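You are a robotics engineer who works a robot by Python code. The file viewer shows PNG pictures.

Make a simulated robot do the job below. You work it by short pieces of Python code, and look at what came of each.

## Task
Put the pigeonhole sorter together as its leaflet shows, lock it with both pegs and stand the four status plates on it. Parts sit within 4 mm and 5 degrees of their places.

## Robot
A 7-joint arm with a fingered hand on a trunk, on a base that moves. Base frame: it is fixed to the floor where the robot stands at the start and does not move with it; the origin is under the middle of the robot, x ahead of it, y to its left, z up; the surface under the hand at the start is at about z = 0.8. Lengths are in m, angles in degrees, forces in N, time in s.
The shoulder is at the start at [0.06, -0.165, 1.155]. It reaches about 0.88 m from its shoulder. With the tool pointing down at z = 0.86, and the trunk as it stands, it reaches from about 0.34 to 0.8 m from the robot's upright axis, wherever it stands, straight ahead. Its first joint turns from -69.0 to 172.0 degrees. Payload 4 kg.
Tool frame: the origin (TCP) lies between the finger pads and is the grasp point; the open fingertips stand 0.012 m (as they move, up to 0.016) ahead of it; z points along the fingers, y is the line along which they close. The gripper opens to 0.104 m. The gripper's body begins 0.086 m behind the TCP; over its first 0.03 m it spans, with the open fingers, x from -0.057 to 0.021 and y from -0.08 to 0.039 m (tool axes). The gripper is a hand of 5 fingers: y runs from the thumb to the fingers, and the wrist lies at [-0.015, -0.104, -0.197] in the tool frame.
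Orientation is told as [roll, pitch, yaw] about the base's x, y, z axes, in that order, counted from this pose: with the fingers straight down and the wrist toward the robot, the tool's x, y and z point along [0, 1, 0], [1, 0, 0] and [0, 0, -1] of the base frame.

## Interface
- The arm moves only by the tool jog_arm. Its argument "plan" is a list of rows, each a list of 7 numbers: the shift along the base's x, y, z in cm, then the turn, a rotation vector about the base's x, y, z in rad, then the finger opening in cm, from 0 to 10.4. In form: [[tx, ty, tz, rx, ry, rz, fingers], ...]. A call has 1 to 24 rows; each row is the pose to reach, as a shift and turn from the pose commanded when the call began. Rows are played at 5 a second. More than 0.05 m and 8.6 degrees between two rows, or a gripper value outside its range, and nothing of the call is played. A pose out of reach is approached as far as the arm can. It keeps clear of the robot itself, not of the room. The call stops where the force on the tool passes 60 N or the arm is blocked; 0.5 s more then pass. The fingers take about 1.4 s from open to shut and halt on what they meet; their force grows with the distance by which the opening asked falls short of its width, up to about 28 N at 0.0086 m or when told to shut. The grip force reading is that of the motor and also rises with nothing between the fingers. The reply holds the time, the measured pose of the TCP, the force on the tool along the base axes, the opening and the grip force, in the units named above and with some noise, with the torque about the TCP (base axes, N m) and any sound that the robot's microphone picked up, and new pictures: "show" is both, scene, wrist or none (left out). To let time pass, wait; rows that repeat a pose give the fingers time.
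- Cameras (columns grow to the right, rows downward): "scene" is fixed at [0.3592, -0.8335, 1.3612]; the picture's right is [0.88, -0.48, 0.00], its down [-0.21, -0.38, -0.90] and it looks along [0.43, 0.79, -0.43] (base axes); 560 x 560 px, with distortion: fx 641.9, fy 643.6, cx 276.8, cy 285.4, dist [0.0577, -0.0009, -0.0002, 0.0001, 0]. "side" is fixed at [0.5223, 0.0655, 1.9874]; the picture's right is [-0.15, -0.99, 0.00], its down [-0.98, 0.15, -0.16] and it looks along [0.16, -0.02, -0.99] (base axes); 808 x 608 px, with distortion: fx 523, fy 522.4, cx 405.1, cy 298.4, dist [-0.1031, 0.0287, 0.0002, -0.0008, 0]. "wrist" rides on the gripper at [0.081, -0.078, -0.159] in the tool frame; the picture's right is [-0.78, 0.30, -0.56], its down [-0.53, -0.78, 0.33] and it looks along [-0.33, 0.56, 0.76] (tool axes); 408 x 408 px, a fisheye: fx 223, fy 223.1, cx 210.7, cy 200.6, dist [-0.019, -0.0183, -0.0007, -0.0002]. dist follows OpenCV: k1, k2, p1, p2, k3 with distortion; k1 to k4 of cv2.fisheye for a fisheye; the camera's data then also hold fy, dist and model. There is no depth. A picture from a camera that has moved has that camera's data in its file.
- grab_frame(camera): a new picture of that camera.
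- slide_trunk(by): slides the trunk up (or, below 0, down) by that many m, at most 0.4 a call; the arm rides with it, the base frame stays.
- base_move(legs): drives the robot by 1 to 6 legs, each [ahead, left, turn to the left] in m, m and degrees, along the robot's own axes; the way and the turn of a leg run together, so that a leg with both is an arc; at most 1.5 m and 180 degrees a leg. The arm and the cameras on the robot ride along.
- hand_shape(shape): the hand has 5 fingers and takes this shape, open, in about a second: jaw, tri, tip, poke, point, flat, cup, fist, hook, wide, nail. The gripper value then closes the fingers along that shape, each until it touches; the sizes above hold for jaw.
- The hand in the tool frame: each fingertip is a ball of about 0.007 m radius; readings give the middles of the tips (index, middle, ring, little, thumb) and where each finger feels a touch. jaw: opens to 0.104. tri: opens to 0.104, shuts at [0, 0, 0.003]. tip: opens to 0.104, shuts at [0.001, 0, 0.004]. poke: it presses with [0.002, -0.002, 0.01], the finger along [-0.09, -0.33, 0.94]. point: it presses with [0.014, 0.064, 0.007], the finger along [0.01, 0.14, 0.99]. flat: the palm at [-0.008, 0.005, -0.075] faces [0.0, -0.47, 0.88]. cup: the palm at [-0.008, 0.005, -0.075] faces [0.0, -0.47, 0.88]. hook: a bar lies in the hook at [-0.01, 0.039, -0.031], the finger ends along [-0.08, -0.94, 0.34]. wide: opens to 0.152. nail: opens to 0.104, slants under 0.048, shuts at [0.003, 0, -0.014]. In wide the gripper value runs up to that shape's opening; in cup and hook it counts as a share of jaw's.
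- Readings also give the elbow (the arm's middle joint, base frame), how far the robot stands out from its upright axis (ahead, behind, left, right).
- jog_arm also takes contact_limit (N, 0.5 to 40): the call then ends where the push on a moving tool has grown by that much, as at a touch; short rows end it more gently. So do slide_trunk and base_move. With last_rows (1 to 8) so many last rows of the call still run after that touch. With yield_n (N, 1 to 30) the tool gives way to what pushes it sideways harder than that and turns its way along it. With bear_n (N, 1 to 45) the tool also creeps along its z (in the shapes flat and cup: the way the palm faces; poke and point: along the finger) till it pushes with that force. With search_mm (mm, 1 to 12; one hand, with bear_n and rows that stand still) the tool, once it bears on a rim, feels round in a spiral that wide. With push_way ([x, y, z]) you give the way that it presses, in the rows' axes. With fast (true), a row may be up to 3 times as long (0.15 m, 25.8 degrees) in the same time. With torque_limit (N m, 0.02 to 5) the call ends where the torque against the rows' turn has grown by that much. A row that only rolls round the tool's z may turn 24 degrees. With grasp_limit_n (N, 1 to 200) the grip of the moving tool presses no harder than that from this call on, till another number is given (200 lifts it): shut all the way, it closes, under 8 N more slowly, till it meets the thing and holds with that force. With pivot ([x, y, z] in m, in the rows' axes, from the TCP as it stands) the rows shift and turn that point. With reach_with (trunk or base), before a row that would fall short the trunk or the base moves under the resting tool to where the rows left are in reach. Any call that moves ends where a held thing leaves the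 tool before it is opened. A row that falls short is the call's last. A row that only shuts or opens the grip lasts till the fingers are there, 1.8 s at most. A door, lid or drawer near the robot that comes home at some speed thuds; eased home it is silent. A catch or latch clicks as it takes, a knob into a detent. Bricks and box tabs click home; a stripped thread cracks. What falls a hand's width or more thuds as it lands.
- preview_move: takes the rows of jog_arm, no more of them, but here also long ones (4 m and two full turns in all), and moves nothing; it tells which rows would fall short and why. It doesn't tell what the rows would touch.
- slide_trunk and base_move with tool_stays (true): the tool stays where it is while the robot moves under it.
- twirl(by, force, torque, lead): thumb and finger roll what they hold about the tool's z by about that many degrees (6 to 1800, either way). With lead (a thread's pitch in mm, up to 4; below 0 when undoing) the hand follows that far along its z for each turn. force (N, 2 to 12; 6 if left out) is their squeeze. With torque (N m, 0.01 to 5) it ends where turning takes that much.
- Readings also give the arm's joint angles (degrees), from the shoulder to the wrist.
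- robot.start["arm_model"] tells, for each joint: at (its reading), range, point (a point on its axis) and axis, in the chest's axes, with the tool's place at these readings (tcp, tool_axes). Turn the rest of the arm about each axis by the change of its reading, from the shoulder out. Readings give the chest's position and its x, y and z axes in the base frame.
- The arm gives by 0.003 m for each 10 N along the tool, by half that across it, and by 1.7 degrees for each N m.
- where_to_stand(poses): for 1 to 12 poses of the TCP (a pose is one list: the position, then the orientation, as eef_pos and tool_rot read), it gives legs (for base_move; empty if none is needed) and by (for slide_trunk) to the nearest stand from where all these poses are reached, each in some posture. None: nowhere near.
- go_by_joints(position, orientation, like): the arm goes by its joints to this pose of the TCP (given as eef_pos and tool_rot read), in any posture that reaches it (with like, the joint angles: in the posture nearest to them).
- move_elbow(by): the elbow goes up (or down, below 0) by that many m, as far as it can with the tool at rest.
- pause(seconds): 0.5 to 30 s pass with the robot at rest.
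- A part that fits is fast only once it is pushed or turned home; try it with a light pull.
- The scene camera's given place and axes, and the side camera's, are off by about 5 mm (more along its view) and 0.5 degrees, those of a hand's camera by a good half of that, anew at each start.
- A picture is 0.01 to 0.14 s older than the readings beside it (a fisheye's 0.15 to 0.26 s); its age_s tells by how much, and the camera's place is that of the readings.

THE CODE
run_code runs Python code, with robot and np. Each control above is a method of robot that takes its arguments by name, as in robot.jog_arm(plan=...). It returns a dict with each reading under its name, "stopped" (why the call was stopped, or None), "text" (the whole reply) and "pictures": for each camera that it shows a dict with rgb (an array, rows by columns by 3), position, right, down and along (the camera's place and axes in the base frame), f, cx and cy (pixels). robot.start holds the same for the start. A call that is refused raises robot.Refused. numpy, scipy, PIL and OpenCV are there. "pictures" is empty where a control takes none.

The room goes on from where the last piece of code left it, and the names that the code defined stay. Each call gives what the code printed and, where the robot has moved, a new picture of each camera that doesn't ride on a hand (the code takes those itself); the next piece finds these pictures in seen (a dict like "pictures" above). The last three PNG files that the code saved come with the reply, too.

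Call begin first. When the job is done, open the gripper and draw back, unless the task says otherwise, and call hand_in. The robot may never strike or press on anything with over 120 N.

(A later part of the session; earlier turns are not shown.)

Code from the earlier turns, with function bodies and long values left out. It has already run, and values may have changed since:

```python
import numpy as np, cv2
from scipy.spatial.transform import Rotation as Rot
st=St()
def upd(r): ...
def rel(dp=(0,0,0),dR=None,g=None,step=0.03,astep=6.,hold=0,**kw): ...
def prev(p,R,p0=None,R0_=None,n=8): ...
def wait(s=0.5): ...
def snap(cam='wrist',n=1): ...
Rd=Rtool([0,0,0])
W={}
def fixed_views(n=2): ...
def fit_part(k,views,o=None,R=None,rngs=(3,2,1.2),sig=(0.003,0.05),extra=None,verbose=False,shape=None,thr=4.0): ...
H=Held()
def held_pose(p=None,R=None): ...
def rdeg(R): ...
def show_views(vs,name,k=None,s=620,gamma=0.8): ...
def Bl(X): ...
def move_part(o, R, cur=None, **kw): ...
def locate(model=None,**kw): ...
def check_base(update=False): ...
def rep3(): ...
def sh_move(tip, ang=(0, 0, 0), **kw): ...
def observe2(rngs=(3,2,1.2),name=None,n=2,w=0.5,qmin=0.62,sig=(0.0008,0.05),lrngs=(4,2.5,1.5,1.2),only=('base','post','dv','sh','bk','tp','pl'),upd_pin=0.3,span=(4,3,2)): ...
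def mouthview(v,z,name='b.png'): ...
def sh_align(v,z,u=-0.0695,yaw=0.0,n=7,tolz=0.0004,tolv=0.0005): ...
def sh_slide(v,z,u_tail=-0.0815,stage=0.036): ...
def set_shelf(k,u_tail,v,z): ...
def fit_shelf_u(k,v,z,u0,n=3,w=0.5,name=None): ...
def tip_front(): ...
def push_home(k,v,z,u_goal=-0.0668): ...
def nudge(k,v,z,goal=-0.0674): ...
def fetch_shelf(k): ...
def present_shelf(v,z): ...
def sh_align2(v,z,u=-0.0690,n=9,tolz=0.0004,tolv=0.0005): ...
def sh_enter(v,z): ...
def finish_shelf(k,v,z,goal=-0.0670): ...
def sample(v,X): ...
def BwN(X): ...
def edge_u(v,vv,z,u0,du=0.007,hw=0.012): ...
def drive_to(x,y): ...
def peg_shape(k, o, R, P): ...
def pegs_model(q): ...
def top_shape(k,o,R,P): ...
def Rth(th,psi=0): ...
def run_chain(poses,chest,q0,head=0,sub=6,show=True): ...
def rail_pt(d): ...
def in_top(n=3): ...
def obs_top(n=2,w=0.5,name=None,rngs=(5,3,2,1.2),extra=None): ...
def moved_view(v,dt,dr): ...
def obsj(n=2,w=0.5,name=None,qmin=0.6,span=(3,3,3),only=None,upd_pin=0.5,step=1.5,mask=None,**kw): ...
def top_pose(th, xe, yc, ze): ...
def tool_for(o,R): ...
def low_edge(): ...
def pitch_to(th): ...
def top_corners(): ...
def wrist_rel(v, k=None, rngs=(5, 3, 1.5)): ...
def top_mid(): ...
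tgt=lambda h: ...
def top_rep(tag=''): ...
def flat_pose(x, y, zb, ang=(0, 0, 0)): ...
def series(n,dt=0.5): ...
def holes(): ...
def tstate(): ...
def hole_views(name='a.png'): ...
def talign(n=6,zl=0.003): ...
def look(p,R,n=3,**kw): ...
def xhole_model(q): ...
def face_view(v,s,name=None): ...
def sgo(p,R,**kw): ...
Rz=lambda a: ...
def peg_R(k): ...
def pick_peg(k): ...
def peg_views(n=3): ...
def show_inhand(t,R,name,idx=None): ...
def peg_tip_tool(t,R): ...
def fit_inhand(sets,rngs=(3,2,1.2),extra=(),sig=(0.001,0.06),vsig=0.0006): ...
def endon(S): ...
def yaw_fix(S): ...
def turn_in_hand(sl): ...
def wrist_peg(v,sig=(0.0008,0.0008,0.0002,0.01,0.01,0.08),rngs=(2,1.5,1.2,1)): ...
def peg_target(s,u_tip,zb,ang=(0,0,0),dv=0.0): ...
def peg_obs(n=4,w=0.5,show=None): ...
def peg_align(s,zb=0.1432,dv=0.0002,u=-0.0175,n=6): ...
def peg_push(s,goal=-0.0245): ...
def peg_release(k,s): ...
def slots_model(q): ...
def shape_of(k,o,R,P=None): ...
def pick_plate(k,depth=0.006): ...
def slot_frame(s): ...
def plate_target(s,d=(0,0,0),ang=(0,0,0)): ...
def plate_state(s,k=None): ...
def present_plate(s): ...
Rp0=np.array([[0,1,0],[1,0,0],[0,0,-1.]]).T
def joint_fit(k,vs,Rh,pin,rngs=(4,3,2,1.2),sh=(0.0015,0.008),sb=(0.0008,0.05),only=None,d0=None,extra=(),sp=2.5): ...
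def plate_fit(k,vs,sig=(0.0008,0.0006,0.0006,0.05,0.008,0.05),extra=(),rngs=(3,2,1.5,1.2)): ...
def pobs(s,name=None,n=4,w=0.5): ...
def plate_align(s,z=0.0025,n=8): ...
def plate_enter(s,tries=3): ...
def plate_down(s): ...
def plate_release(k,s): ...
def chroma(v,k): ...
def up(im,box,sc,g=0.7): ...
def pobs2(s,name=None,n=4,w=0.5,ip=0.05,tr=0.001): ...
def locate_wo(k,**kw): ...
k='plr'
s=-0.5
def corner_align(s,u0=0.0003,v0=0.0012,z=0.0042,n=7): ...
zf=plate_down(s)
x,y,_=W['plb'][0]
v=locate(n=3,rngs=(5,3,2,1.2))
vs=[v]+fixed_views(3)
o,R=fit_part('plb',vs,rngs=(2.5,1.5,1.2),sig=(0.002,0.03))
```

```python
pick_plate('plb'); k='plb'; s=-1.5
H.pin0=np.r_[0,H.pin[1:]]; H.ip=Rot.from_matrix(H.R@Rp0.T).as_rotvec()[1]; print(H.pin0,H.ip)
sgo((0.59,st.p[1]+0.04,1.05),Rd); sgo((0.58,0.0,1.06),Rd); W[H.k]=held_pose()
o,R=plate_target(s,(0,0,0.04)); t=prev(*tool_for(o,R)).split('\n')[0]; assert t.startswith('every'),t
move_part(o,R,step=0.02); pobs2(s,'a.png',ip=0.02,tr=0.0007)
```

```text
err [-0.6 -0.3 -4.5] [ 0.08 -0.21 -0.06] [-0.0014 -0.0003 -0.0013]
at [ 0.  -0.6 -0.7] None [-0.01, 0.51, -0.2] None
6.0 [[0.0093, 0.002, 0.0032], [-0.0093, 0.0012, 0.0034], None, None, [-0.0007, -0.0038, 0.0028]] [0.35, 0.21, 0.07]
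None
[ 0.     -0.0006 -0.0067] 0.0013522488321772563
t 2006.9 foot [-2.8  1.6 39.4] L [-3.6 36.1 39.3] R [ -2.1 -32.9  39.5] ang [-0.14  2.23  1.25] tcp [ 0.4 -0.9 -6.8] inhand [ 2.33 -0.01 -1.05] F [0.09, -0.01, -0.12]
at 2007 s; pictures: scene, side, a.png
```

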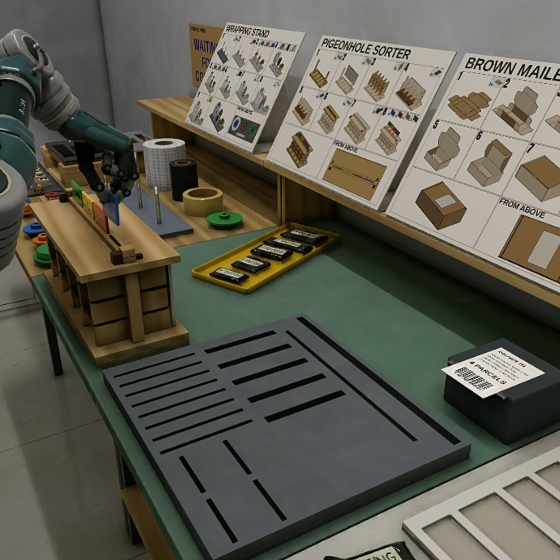

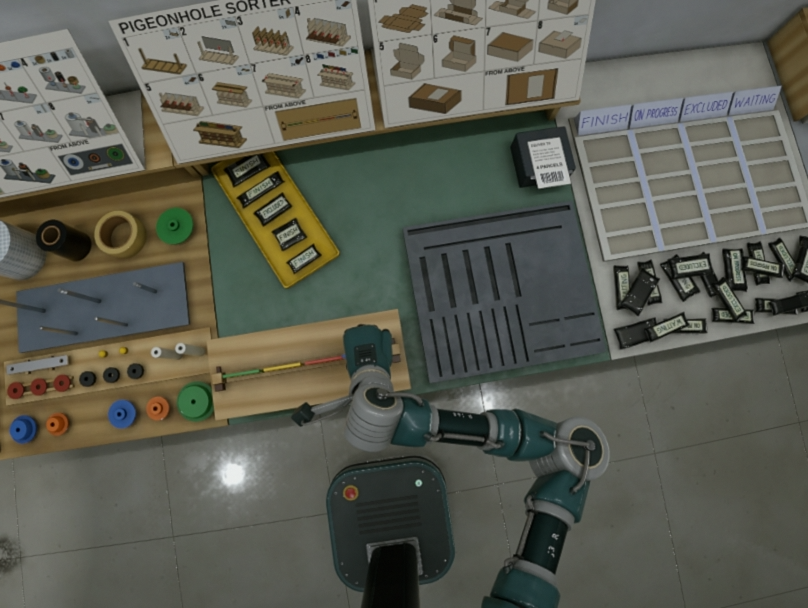

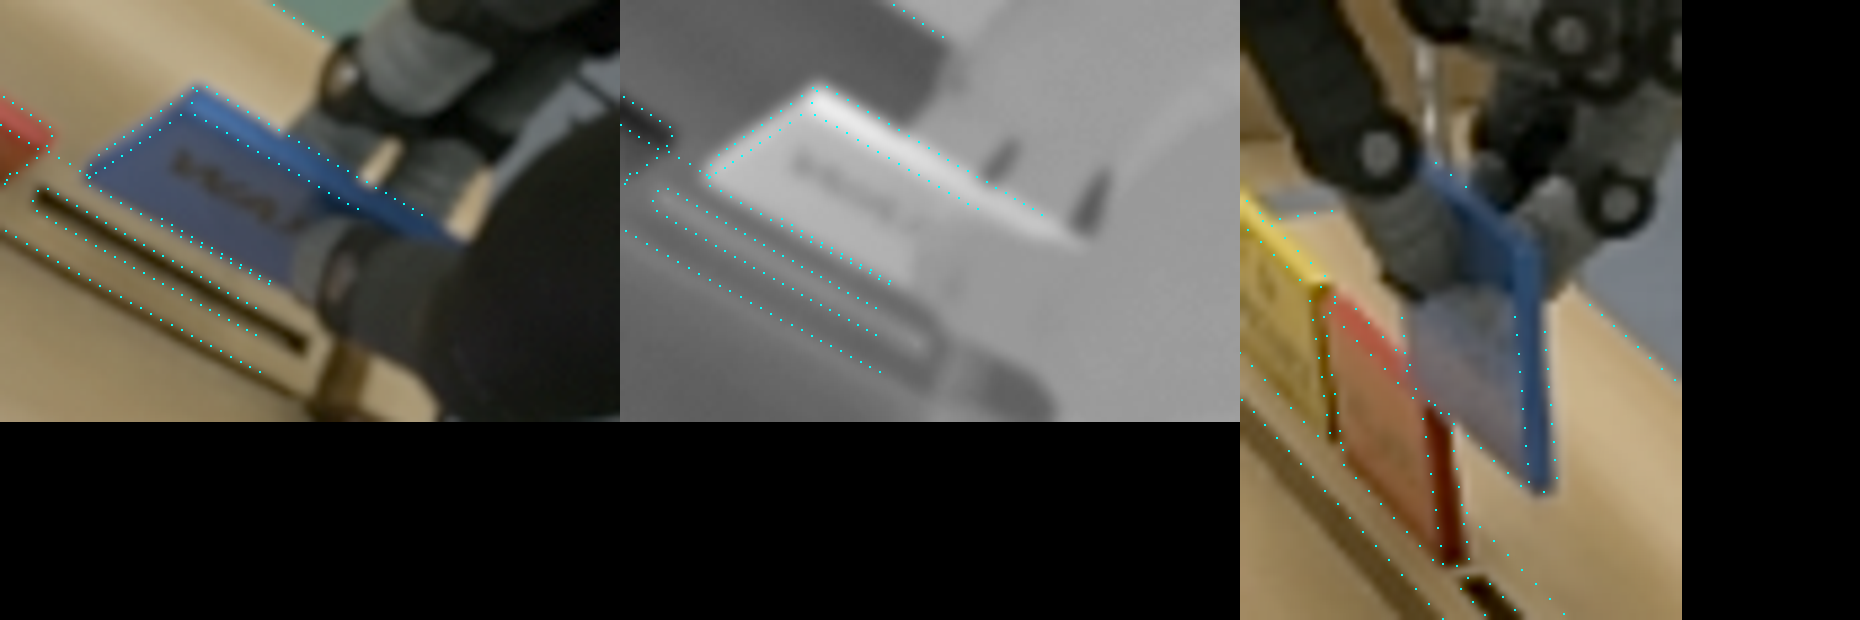

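```python
move_part(*plate_target(s,(0,0.0012,0.008),(3,0,0)),step=0.005,hold=1); pobs2(s,ip=0.02,tr=0.0007)
print(corner_align(s)); pobs2(s,'a.png',ip=0.02,tr=0.0007)
```

```text
t 2009.1 foot [-1.1  0.6  7.9] L [-1.7 35.1  9.8] R [ -0.4 -33.8   6. ] ang [3.07 1.55 1.09] tcp [ 0.2 -1.  -6.4] inhand [ 3.76  0.28 -1.64] F [-0.19, -0.17, -0.33]
t 2010.5 foot [1.2 2.  5.1] L [ 2.  36.4  6.8] R [  0.4 -32.5   3.3] ang [ 2.91 -0.83 -1.39] tcp [ 0.3 -1.1 -6.5] inhand [ 2.76  0.17 -0.58] F [-0.17, -0.58, -0.07]
t 2011.7 foot [-0.6  1.   4.2] L [-1.  35.5  6.1] R [ -0.3 -33.4   2.2] ang [3.24 0.53 0.62] tcp [ 0.4 -1.3 -6.4] inhand [ 4.01  0.4  -1.03] F [-0.11, -0.59, -0.41]
t 2012.7 foot [0.5 1.2 4.7] L [ 0.3 35.6  6.7] R [  0.7 -33.3   2.6] ang [ 3.38 -0.2   0.38] tcp [ 0.4 -1.1 -6.4] inhand [ 3.29  0.54 -0.8 ] F [-0.57, -0.42, -0.32]
t 2013.7 foot [-0.8  1.4  5.1] L [-1.4 35.8  7.2] R [ -0.3 -33.    3. ] ang [3.53 0.76 0.94] tcp [ 0.4 -1.3 -6.5] inhand [ 4.26  0.7  -1.34] F [0.28, 0.12, -0.06]
t 2015.0 foot [0.5 0.6 4. ] L [ 0.1 35.1  6.1] R [  0.9 -33.8   1.8] ang [3.51 0.15 0.62] tcp [ 0.4 -1.1 -6.5] inhand [ 3.63  0.68 -1.03] F [0.18, 0.21, -0.1]
t 2016.0 foot [0.6 0.5 4. ] L [ 0.3 34.9  6.1] R [  0.8 -33.9   1.9] ang [3.42 0.07 0.48] tcp [ 0.4 -1.  -6.5] inhand [ 3.55  0.59 -0.9 ] F [-0.23, -0.14, -0.27]
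t 2017.0 foot [-0.7  1.7  3.4] L [-0.8 36.2  5.4] R [ -0.5 -32.7   1.4] ang [3.29 0.15 0.32] tcp [ 0.5 -1.1 -6.5] inhand [ 3.62  0.44 -0.74] F [-0.12, -0.25, -0.02]
False
t 2017.5 foot [-0.8  1.6  3.5] L [-0.6 36.   5.4] R [ -1.1 -32.9   1.5] ang [ 3.24  0.18 -0.38] tcp [ 0.7 -1.  -6.5] inhand [ 3.63  0.37 -0.04] F [0.01, -0.37, -0.19]
at 2018 s; pictures: scene, side, a.png
```

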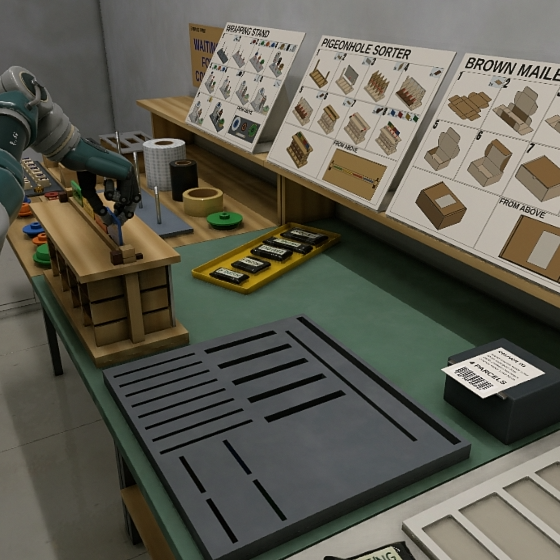

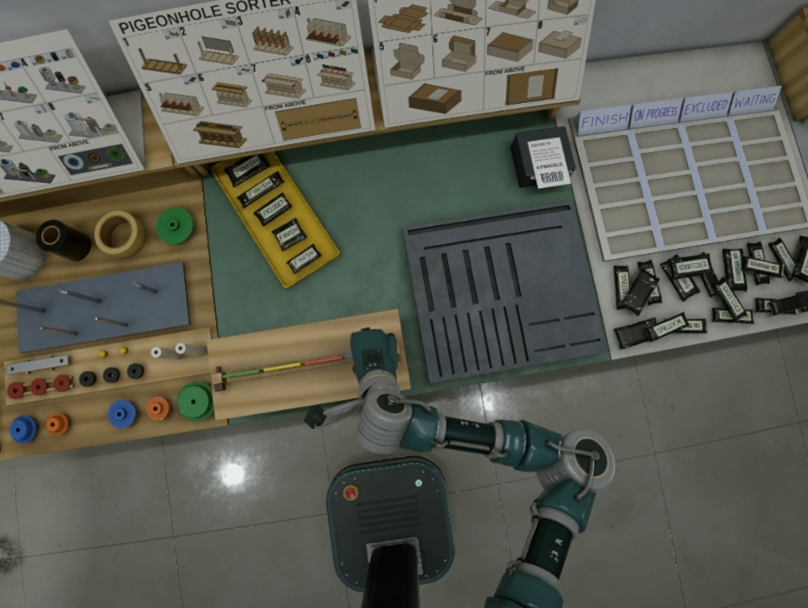

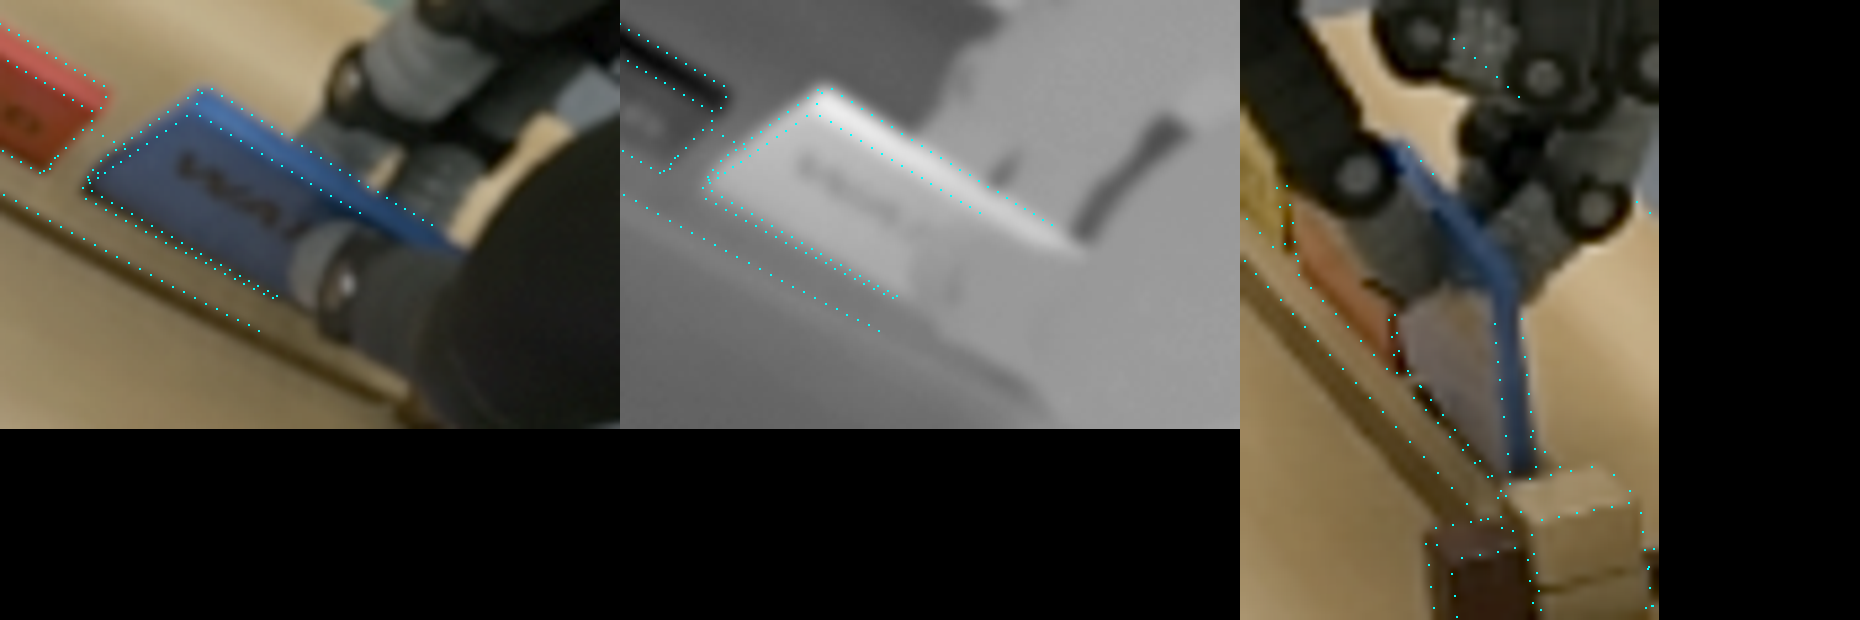

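```python
c_,Rs=slot_frame(s)
for i in range(5):
    m,l,r,a=plate_state(s); e=0.0003-(0.6*r[0]+0.4*l[0])
    if abs(e)<0.00045: break
    rel(Rs@np.array([e*0.45,0,0]),step=0.001,hold=1); pobs2(s,ip=0.02,tr=0.0007)
m,l,r,a=plate_state(s)
r_=rel(Rs@np.array([0,0,-0.003-r[2]]),step=0.0005,hold=1,contact_limit=1.5); print(r_['stopped']); pobs2(s,'a.png',ip=0.03,tr=0.0007)
```

```text
t 2018.9 foot [0.1 1.3 3.2] L [-0.2 35.8  5.3] R [  0.4 -33.1   1.1] ang [3.44 0.04 0.48] tcp [ 0.7 -1.  -6.3] inhand [ 3.52  0.59 -0.89] F [0.08, 0.2, -0.15]
None
t 2021.5 foot [ 0.1  1.8 -0.1] L [ 0.1 36.2  2. ] R [  0.1 -32.7  -2.3] ang [3.58 0.35 0.01] tcp [ 0.7 -0.9 -6.4] inhand [ 3.8   0.71 -0.4 ] F [-0.27, -0.21, -0.31]
at 2022 s; pictures: scene, side, a.png
```

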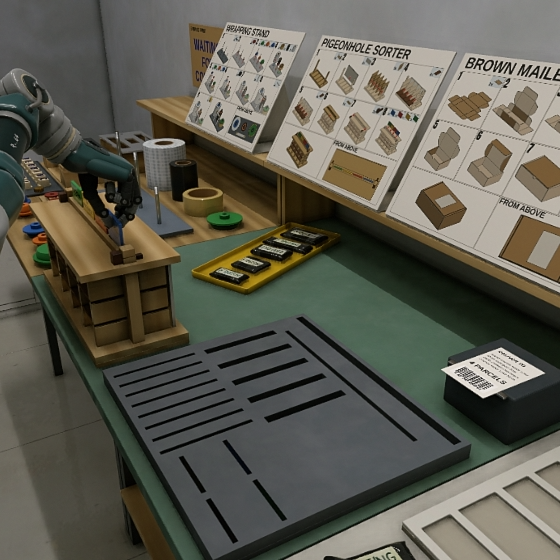

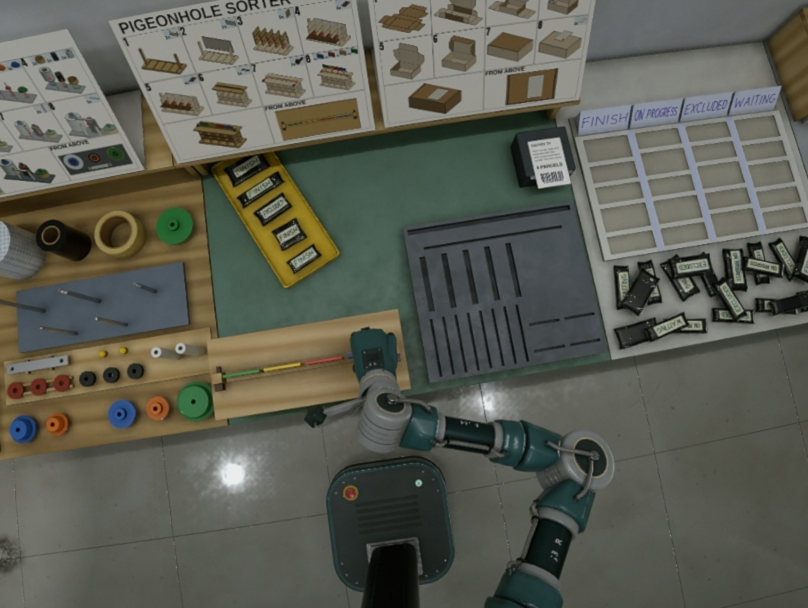

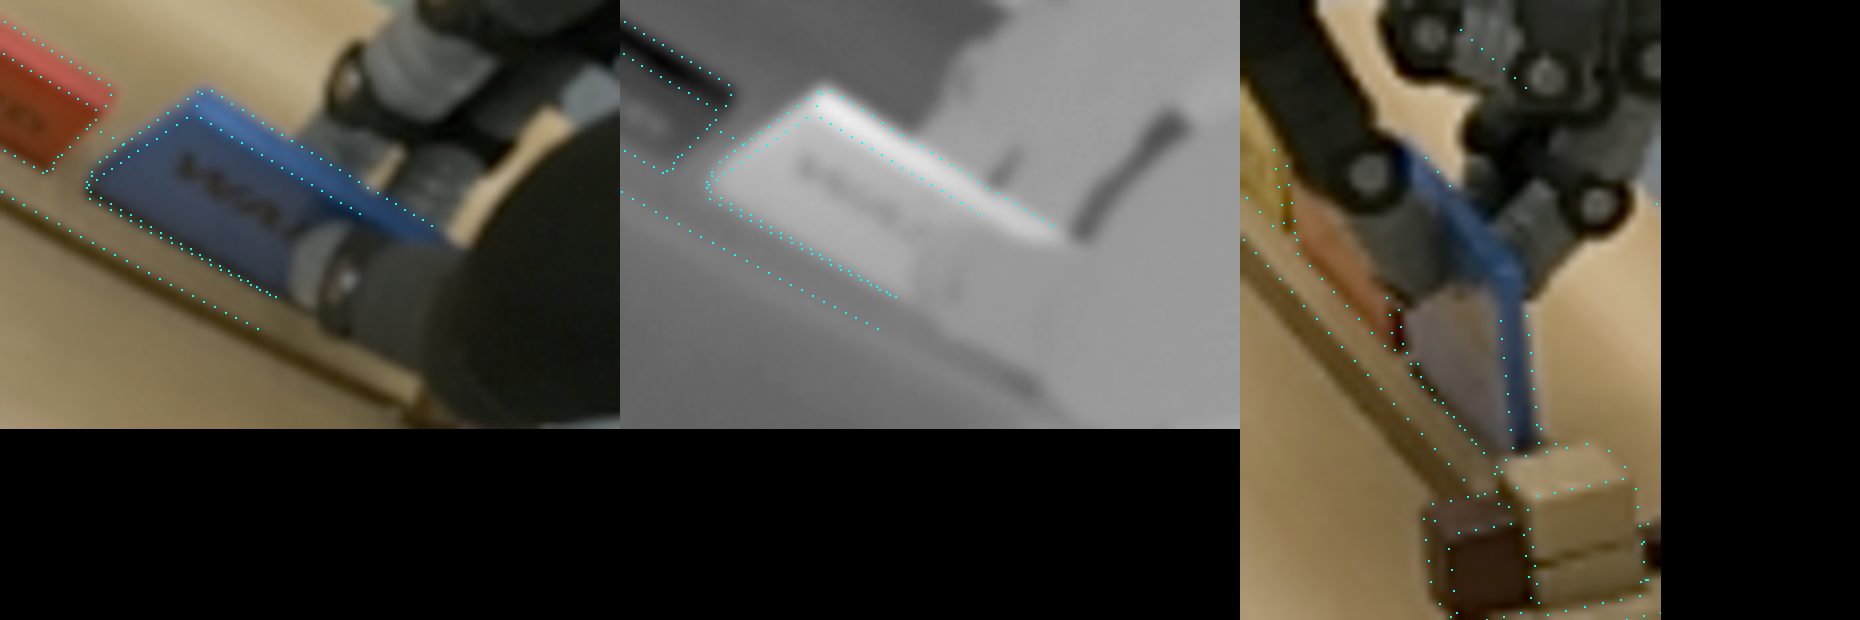

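```python
m,l,r,a=plate_state(s)
move_part(*plate_target(s,(0.0003,-0.0006,-0.0006),(a[0],0.3,0.0)),step=0.0005,astep=0.4,hold=1,contact_limit=2); print(st.r['stopped']); m,l,r,a=pobs2(s,ip=0.03,tr=0.0007)
assert l[1]<0.0348 and abs(l[0]-0.0003)<0.0011
move_part(*plate_target(s,(0.0003,-0.0004,-0.0045),(0.3,0.3,0)),step=0.0005,astep=0.4,hold=1,contact_limit=2.5); print(st.r['stopped']); m,l,r,a=pobs2(s,'a.png')
```

```text
None
t 2023.5 foot [ 0.2 -0.6 -0.9] L [ 0.2 33.8  1.4] R [  0.2 -35.   -3.2] ang [3.81 0.72 0.02] tcp [ 0.4 -0.9 -6.4] inhand [ 4.56  1.08 -0.38] F [0.15, 0.87, 0.01]
None
t 2026.2 foot [ 0.6 -1.2 -3.4] L [ 0.8 33.3 -3.3] R [  0.3 -35.7  -3.4] ang [ 0.07  0.34 -0.43] tcp [ 0.3 -0.6 -6.3] inhand [4.67 0.82 0.1 ] F [-0.22, 0.38, -0.31]
at 2026 s; pictures: scene, side, a.png
```

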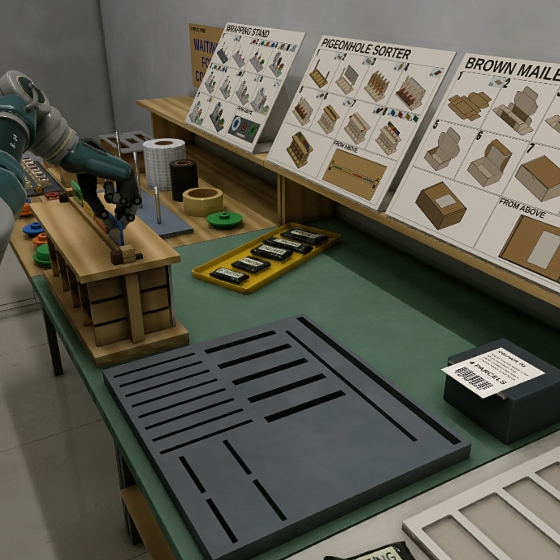

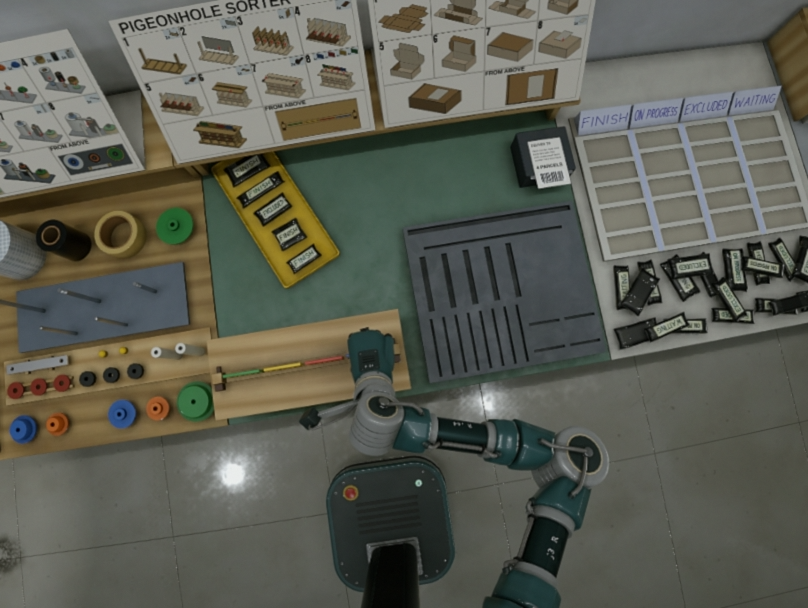

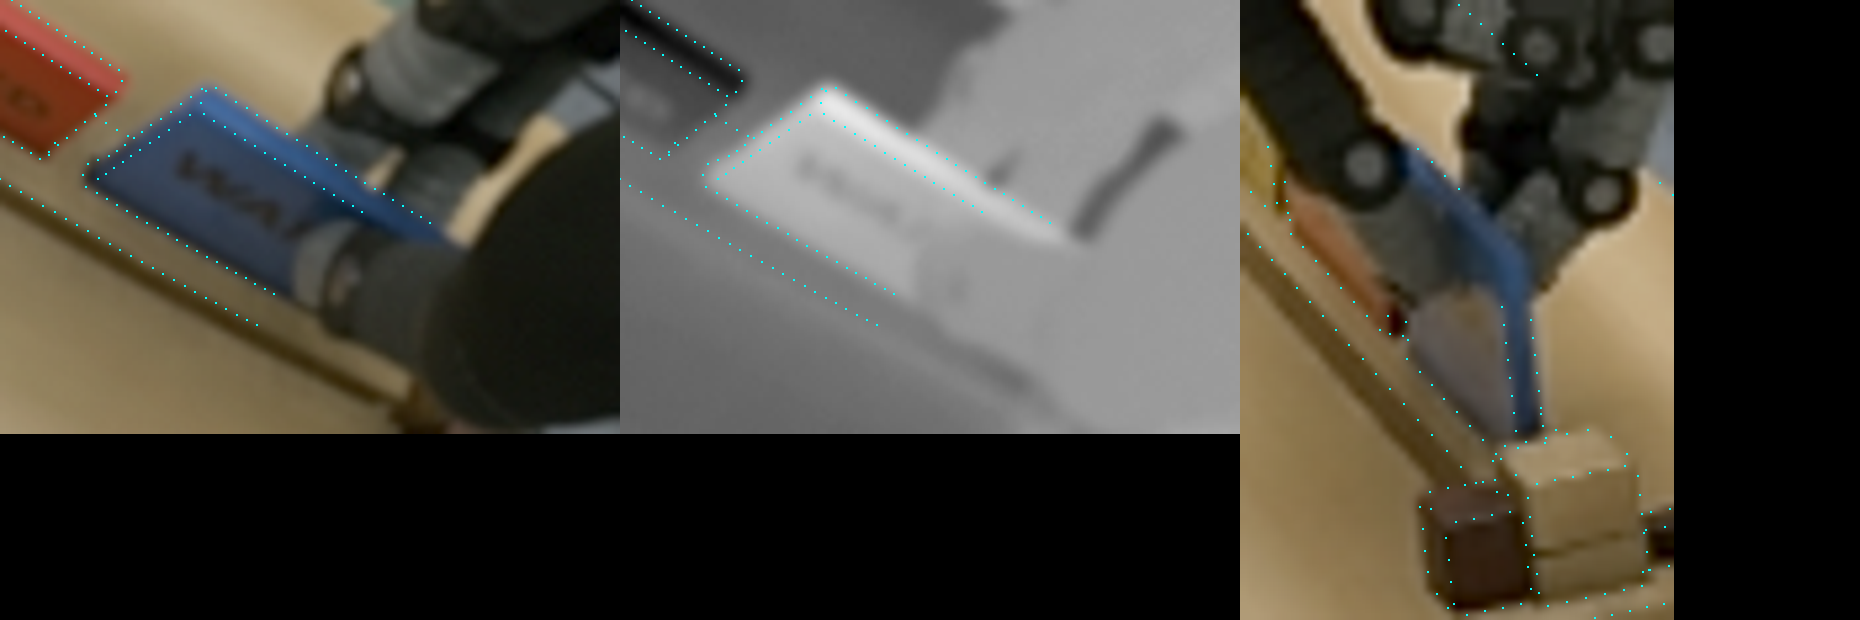

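```python
H.pin0=np.array([0,-0.0008,-0.0063]); zf=plate_down(s)
if zf>-0.0112: zf=plate_down(s)
if zf<-0.0108: plate_release(k,s)
```

```text
tcp [ 1.2 -1.8 34.5] foot z -3.3
None [-0.47, 0.57, 0.01]
tcp [ 1.3 -0.7 27.8] foot z -10.0
stopped in row 9: the force on the tool changed by as much as was asked; the commanded pose now lies on the row's line, as far along as the tool got [-0.3, 0.24, 1.8]
tcp [ 0.4 -1.3 25.8] foot z -12.0
plb top [ 0.3 -0.3 31.9] ang [-0.42  0.08 -0.14]
at 2038 s; pictures: scene, side, a.png
```

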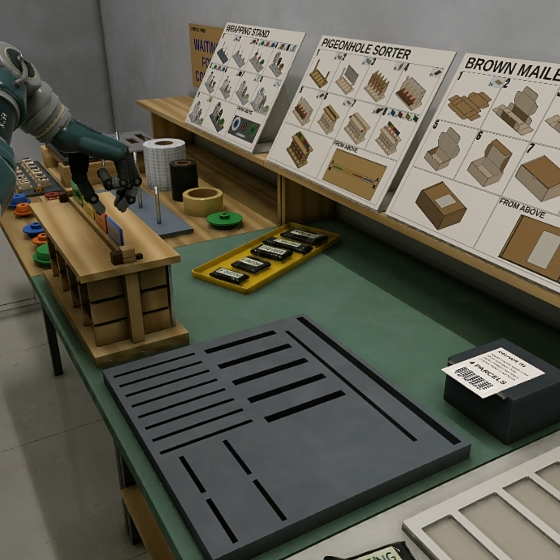

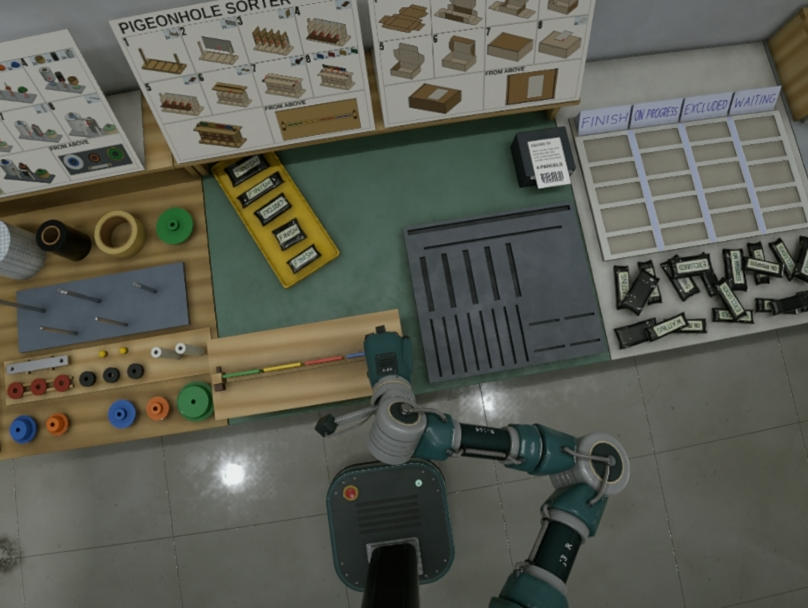

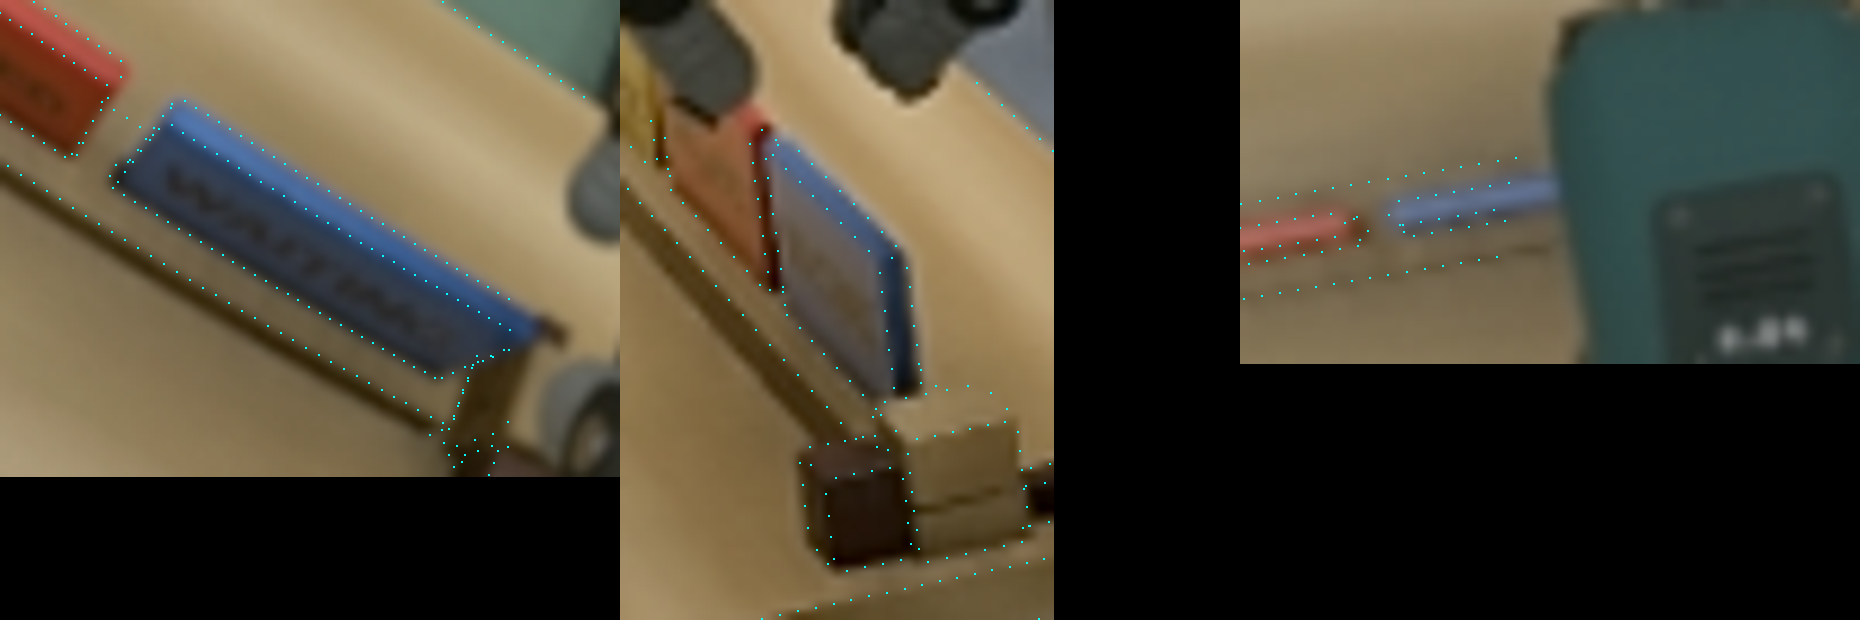

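```python
sgo((0.58,0.08,1.09),Rd); sgo((0.60,-0.12,1.10),Rd); sgo((0.60,-0.30,1.14),Rd)
wait(1.0)
try: print(check_base())
except Exception as e: print('cb',e)
sc=snap('scene',10); sd=snap('side',10)
A=up(sc['rgb'],(15,165,205,380),5,0.7); B=up(sd['rgb'],(195,295,425,430),6,0.9)
A.save('a.png'); B.save('b.png')
print(W.keys())
for kk in W:
    if kk in ('rack',): continue
    print(kk,(Bl(W[kk][0])*1000).round(1))
```

```text
base shift mm/mrad [np.float64(0.11), np.float64(-0.13), np.float64(-0.89)] [np.float64(0.29), np.float64(0.32), np.float64(1.78)]
{'wrist0': np.float64(0.0023339610364429804), 'wrist1': np.float64(0.00012209051824437934), 'wrist2': np.float64(0.0043971450164147045), 'wrist3': np.float64(-0.0009773979698618543), 'wrist4': np.float64(0.0006225315306221792), 'wrist5': np.float64(0.001225840270349615), 'scene0': np.float64(0.0004968674729886217), 'scene1': np.float64(0.0003594330670826757), 'scene2': np.float64(-0.010372131092071317), 'scene3': np.float64(0.005821918005128209), 'scene4': np.float64(0.0025283400136007), 'scene5': np.float64(-0.00519853199984727), 'side0': np.float64(0.0007391176521912295), 'side1': np.float64(-0.000244269317526292), 'side2': np.float64(0.0020441884379196235), 'side3': np.float64(0.00018146835636284714), 'side4': np.float64(0.001286709114894695), 'side5': np.float64(0.0021099836131578515), 'bx': np.float64(0.5888263759644272), 'by': np.float64(0.2500374298924301), 'bz': np.float64(0.8225543339708331), 'byaw': np.float64(0.020492699839590622), 'bLx': np.float64(0.1588028231305698), 'bLy': np.float64(0.3849734600054004), 'bT': 0.018, 'gbu': np.float64(0.06568569839194836), 'gbw': np.float64(0.005695082423090168), 'gbl': np.float64(0.3257801495938101), 'gdu': np.float64(-0.004162378345326266), 'gdp': np.float64(0.07804008588806058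), 'gdl': np.float64(0.12515007701287406), 'gdw': np.float64(0.011989426751742156), 'pu': np.float64(-0.004133608756003142), 'pv': np.float64(0.17236896212256422), 'ph': np.float64(0.16493753322429988), 'psx': np.float64(0.01959513033946422), 'psy': np.float64(0.019376651570330607), 'dL': np.float64(0.12452492742448723), 'dT': 0.012, 'dH': 0.1418, 'sL': 0.128, 'sT': 0.005, 'sW': 0.072, 'pT': np.float64(0.004866584119575091), 'pL': 0.069, 'pH': 0.0441, 'kT': 0.006, 'kL': 0.3225, 'kH': 0.1403, 'tT': 0.012, 'tL': 0.3846, 'tW': 0.1586, 'rLx': np.float64(0.3610114631761468), 'rLy': np.float64(0.4045274018493297), 'rkx': np.float64(0.6982696549428276), 'rky': np.float64(-0.18479227755416525), 'rkz': np.float64(0.8240800224560965), 'rkyaw': np.float64(0.021004856534062376), 'rkrx': 0.0, 'rkry': 0.0, 'bkx': np.float64(0.8198440273532822), 'bky': np.float64(-0.18256900211807778), 'bkz': np.float64(0.9504931675951854), 'bkyaw': np.float64(0.021725097520210915), 'bkrx': 0.0, 'bkry': np.float64(-0.002947141393488585), 'tpx': np.float64(0.8626373635308763), 'tpy': np.float64(-0.18148885479805635), 'tpz': np.float64(0.9672879762049618), 'tpyaw': np.float64(0.021442160391566264), 'tprx': 0.0, 'tpry': np.float64(-0.008612044392751487), 'dv0x': np.float64(0.734250546737727), 'dv0y': np.float64(-0.014032747716793538), 'dv0z': np.float64(0.9507733162966572), 'dv0yaw': np.float64(0.0239891187283541), 'dv0rx': np.float64(0.0018535733976985575), 'dv0ry': 0.0, 'dv1x': np.float64(0.7352926390955046), 'dv1y': np.float64(-0.06388398172722076), 'dv1z': np.float64(0.9507457946868321), 'dv1yaw': np.float64(0.023493960654524595), 'dv1rx': np.float64(-0.00035843606680164756), 'dv1ry': 0.0, 'dv2x': np.float64(0.7363166862803122), 'dv2y': np.float64(-0.11387919892683715), 'dv2z': np.float64(0.9507322720893331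), 'dv2yaw': np.float64(0.023530003247659827), 'dv2rx': np.float64(0.0004323931255015088), 'dv2ry': 0.0, 'dv3x': np.float64(0.7375217637040375), 'dv3y': np.float64(-0.16385954242929412), 'dv3z': np.float64(0.9507150610123812), 'dv3yaw': np.float64(0.023106524013083433), 'dv3rx': np.float64(-0.00031795399029127346), 'dv3ry': 0.0, 'dv4x': np.float64(0.7385752305128805), 'dv4y': np.float64(-0.21394663753933435), 'dv4z': np.float64(0.9507211601225602), 'dv4yaw': np.float64(0.02136520890680274), 'dv4rx': np.float64(-0.0014656087953688688), 'dv4ry': 0.0, 'sh0x': np.float64(0.588955155828946), 'sh0y': np.float64(-0.012254813959698642), 'sh0z': np.float64(0.8814108087106594), 'sh0yaw': np.float64(0.022893844512279545), 'sh0rx': 0.0, 'sh0ry': 0.0, 'sh1x': np.float64(0.5896074999447298), 'sh1y': np.float64(-0.040186881016925635), 'sh1z': np.float64(0.8814220605311334), 'sh1yaw': np.float64(0.023522143561912057), 'sh1rx': 0.0, 'sh1ry': 0.0, 'sh2x': np.float64(0.5903376386782972), 'sh2y': np.float64(-0.06815150257458027), 'sh2z': np.float64(0.8815112583951892), 'sh2yaw': np.float64(0.023136756158475515), 'sh2rx': 0.0, 'sh2ry': 0.0, 'sh3x': np.float64(0.5907718646729342), 'sh3y': np.float64(-0.09622243855200054), 'sh3z': np.float64(0.8815476450665957), 'sh3yaw': np.float64(0.02231511583799055), 'sh3rx': 0.0, 'sh3ry': 0.0, 'sh4x': np.float64(0.5912284765834066), 'sh4y': np.float64(-0.12424874281221747), 'sh4z': np.float64(0.8815487036533123), 'sh4yaw': np.float64(0.02207007303451787), 'sh4rx': 0.0, 'sh4ry': 0.0, 'sh5x': np.float64(0.5920713485765079), 'sh5y': np.float64(-0.1522307040193293), 'sh5z': np.float64(0.8814869441360863), 'sh5yaw': np.float64(0.023854907295560022), 'sh5rx': 0.0, 'sh5ry': 0.0, 'sh6x': np.float64(0.5923393162588412), 'sh6y': np.float64(-0.18024101183695254), 'sh6z':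 np.float64(0.8814870976026696), 'sh6yaw': np.float64(0.023621613068540673), 'sh6rx': 0.0, 'sh6ry': 0.0, 'sh7x': np.float64(0.5932497807885697), 'sh7y': np.float64(-0.20819384742444108), 'sh7z': np.float64(0.8812939129160245), 'sh7yaw': np.float64(0.02313727176076644), 'sh7rx': 0.0, 'sh7ry': 0.0, 'plgx': np.float64(0.6110547272097308), 'plgy': np.float64(-0.344771862662051), 'plgz': np.float64(0.8535388589493698), 'plgyaw': np.float64(0.021628071375484403), 'plgrx': 0.0, 'plgry': 0.0, 'plbx': np.float64(0.6093789068058744), 'plby': np.float64(-0.26158099388221073), 'plbz': np.float64(0.8532357658516977), 'plbyaw': np.float64(0.02301223318693861), 'plbrx': 0.0, 'plbry': 0.0, 'plrx': np.float64(0.5509750915260424), 'plry': np.float64(-0.34678632551428534), 'plrz': np.float64(0.8537397401271029), 'plryaw': np.float64(0.02318594246726876), 'plrrx': 0.0, 'plrry': 0.0, 'plyx': np.float64(0.5493347400461897), 'plyy': np.float64(-0.26394530830834634), 'plyz': np.float64(0.8531870873359464), 'plyyaw': np.float64(0.02246293868030254), 'plyrx': 0.0, 'plyry': 0.0, 'al_t': 0.55, 'al_r': 0.6, 'dg1a': np.float64(0.04704753805318485), 'dg1b': 0.0525, 'dg2a': np.float64(0.08804398594992925), 'dg2b': 0.094, 'dr1': np.float64(0.04928389983967505), 'dr2': np.float64(0.09013027599358847), 'ghx': np.float64(0.013403182413414665), 'ghy': np.float64(0.01579377006889846), 'ghz': np.float64(0.017280564956386142), 'gsl': np.float64(0.034685561522382925), 'gsw': 0.0078, 'gsh': 0.0075, 'gsb': 0.0, 'trz': 0.0793, 'trw': 0.02, 'trh': 0.012, 'trl': 0.3146, 'thz': 0.0793, 'thv': 0.1725, 'thw': 0.0212, 'thw2': 0.0212, 'tsw': 0.0056, 'tsl': 0.071, 'tsp': 0.078, 'xw': 0.009, 'xt': 0.152, 'xb': 0.142, 'sdx': np.float64(0.7366943058614139), 'sdy': np.float64(-0.11380980758363664), 'sdl': np.float64(0.1271217003453065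), 'sdw': np.float64(0.013002313650274265), 'sdp': np.float64(0.05006391719874237), 'ssx': np.float64(0.5910812215349808), 'ssy': np.float64(-0.10991275138365608), 'ssl': np.float64(0.13005486076775863), 'ssw': np.float64(0.0056469389376211186), 'ssp': np.float64(0.02807813187010479), 'skx': np.float64(0.8207120962880791), 'sky': np.float64(-0.18255272888990848), 'skl': np.float64(0.3260000113348325), 'skw': np.float64(0.006049216640488881)}
dict_keys(['rk', 'bk', 'tp', 'dv0', 'dv1', 'dv2', 'dv3', 'dv4', 'sh0', 'sh1', 'sh2', 'sh3', 'sh4', 'sh5', 'sh6', 'sh7', 'plg', 'ply', 'plr', 'plb', 'ga', 'gb'])
rk [ 100.2 -437.2    1.5]
bk [ 65.5   0.3 129.6]
tp [ 74.8   0.5 136.3]
dv0 [ -4.8  77.5 130.1]
dv1 [ -4.6 155.7 130.2]
dv2 [ -4.7   0.  130. ]
dv3 [ -4.9 -78.1 130.1]
dv4 [  -4.6 -156.2  130. ]
sh0 [ -1.9 -81.   38.8]
sh1 [-1.7 -3.  38.8]
sh2 [-2.4 75.  38.8]
sh3 [ -2.6 153.   38.8]
sh4 [ -3.8 -81.   79.3]
sh5 [-3.8 -3.  79.3]
sh6 [-3.8 75.  79.3]
sh7 [ -2.8 153.   79.3]
plg [ -3.9 118.4 186. ]
ply [ -3.9  39.8 186. ]
plr [ -4.  -38.6 185.8]
plb [  -4.1 -116.8  186.2]
ga [ -21.6 -172.8  142.9]
gb [-22.  172.9 142.4]
at 2045 s; pictures: scene, side, a.png, b.png
```

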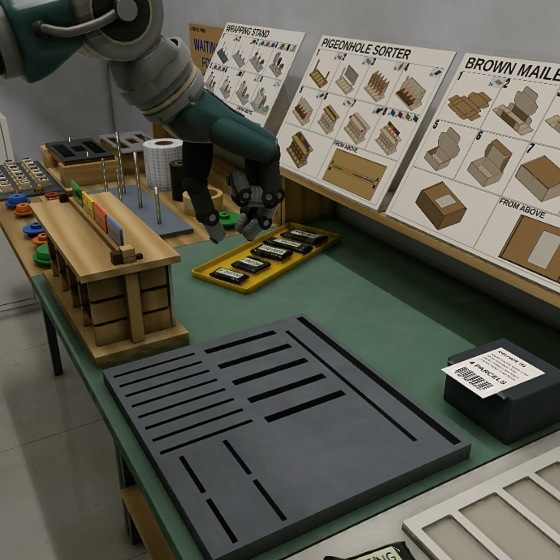

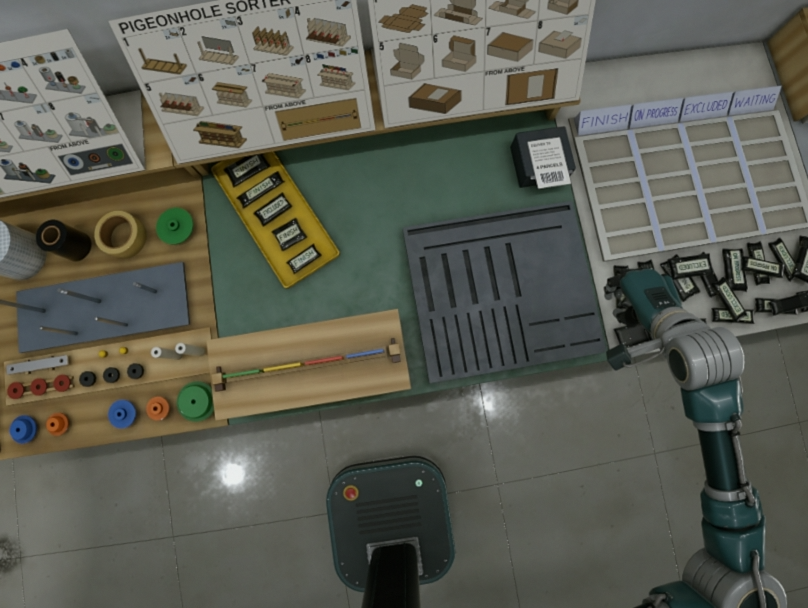

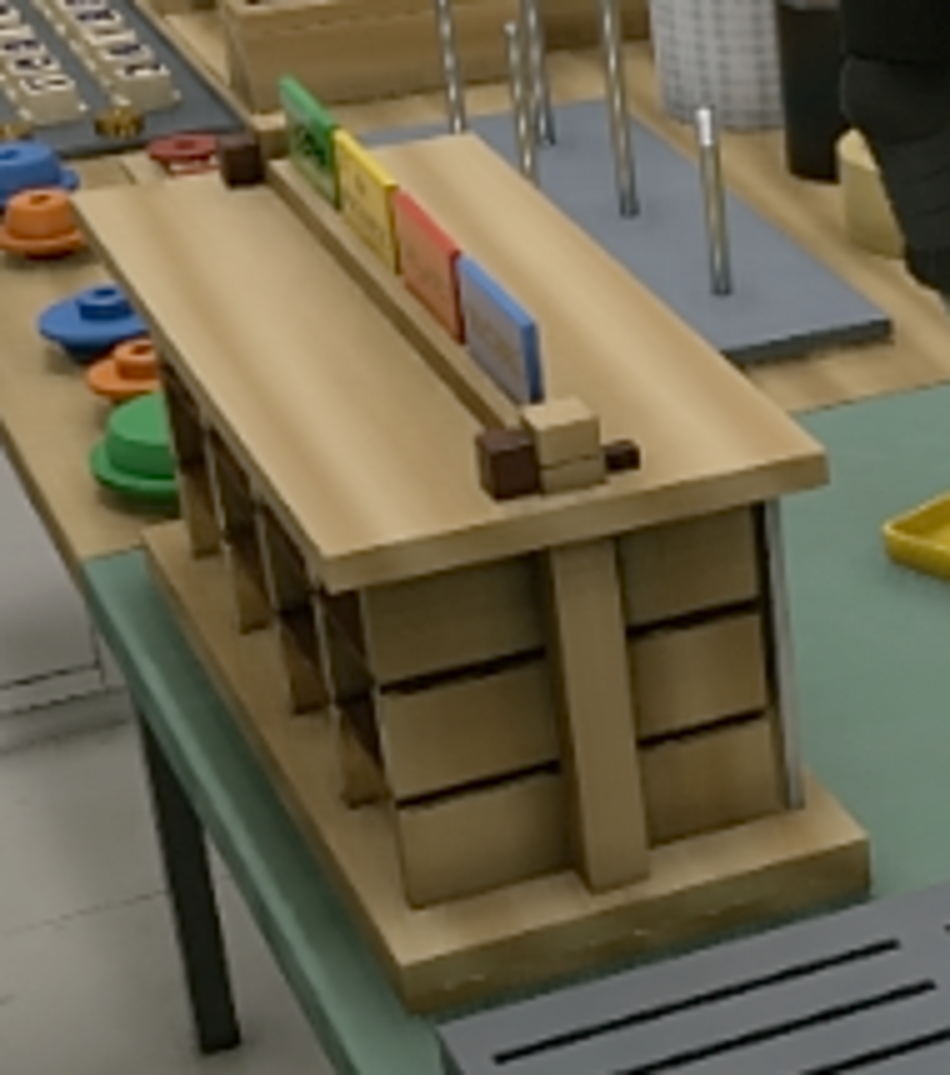

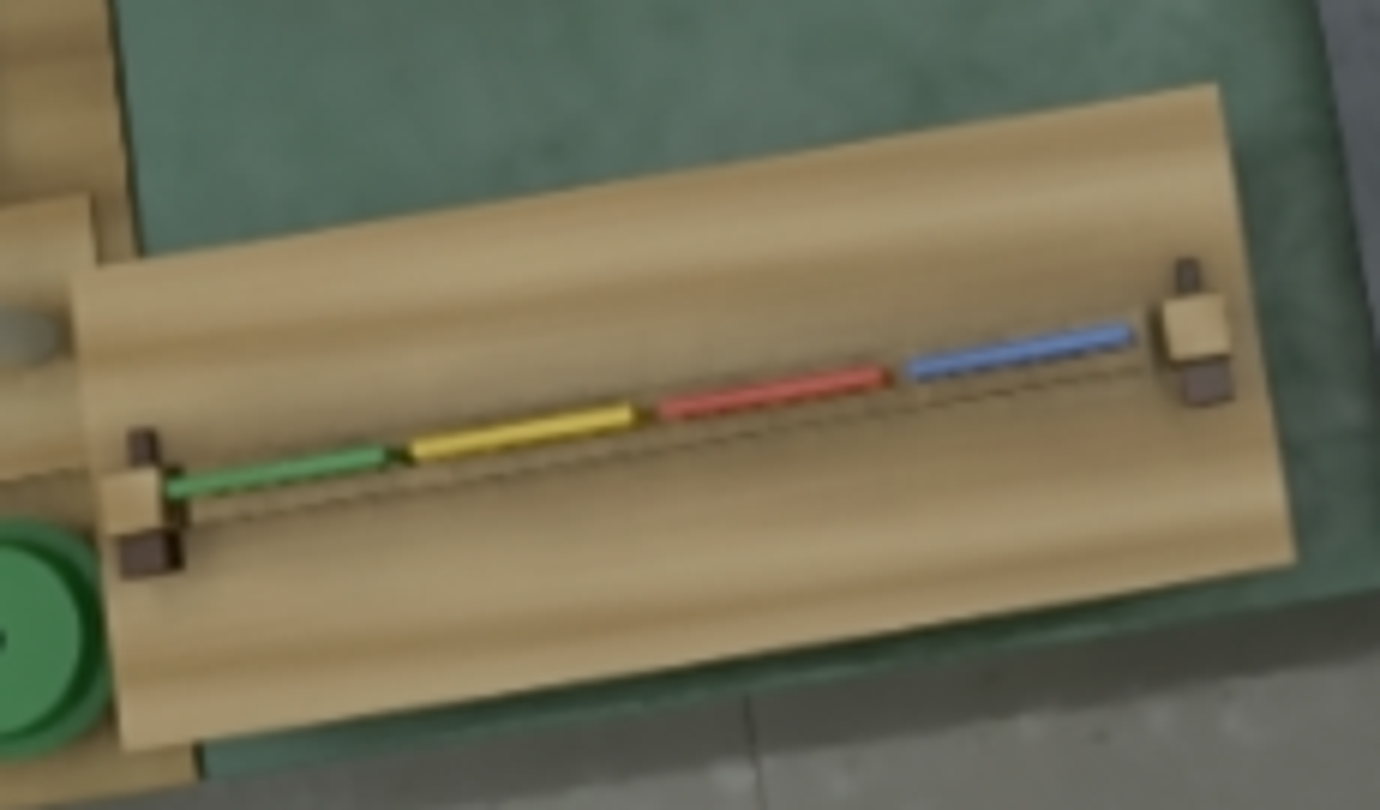

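```python
upd(robot.base_move(legs=[[-0.10,0,0]])); print(st.r['stopped'],st.r['robot x, y, heading'],st.p)
for p in [(0.46,-0.10,1.12),(0.42,0.08,1.10),(0.39,0.20,1.02),(0.39,0.20,0.93)]:
    t=prev(np.array(p),Rd).split('\n')[0]; print(p,t[:100])
    if not t.startswith('every'): break
    sgo(p,Rd)
wait(0.7)
v=snap('wrist',8); up(v['rgb'],(0,0,408,408),3,0.7).save('a.png')
up(sd['rgb'],(105,0,385,170),5,1.0).save('b.png')
```

```text
None [-0.0273, 0.1835, -0.4] [ 0.4989 -0.299   1.1391]
(0.46, -0.1, 1.12) every row is in reach
(0.42, 0.08, 1.1) every row is in reach
(0.39, 0.2, 1.02) every row is in reach
(0.39, 0.2, 0.93) every row is in reach
at 2056 s; pictures: scene, side, a.png, b.png
```

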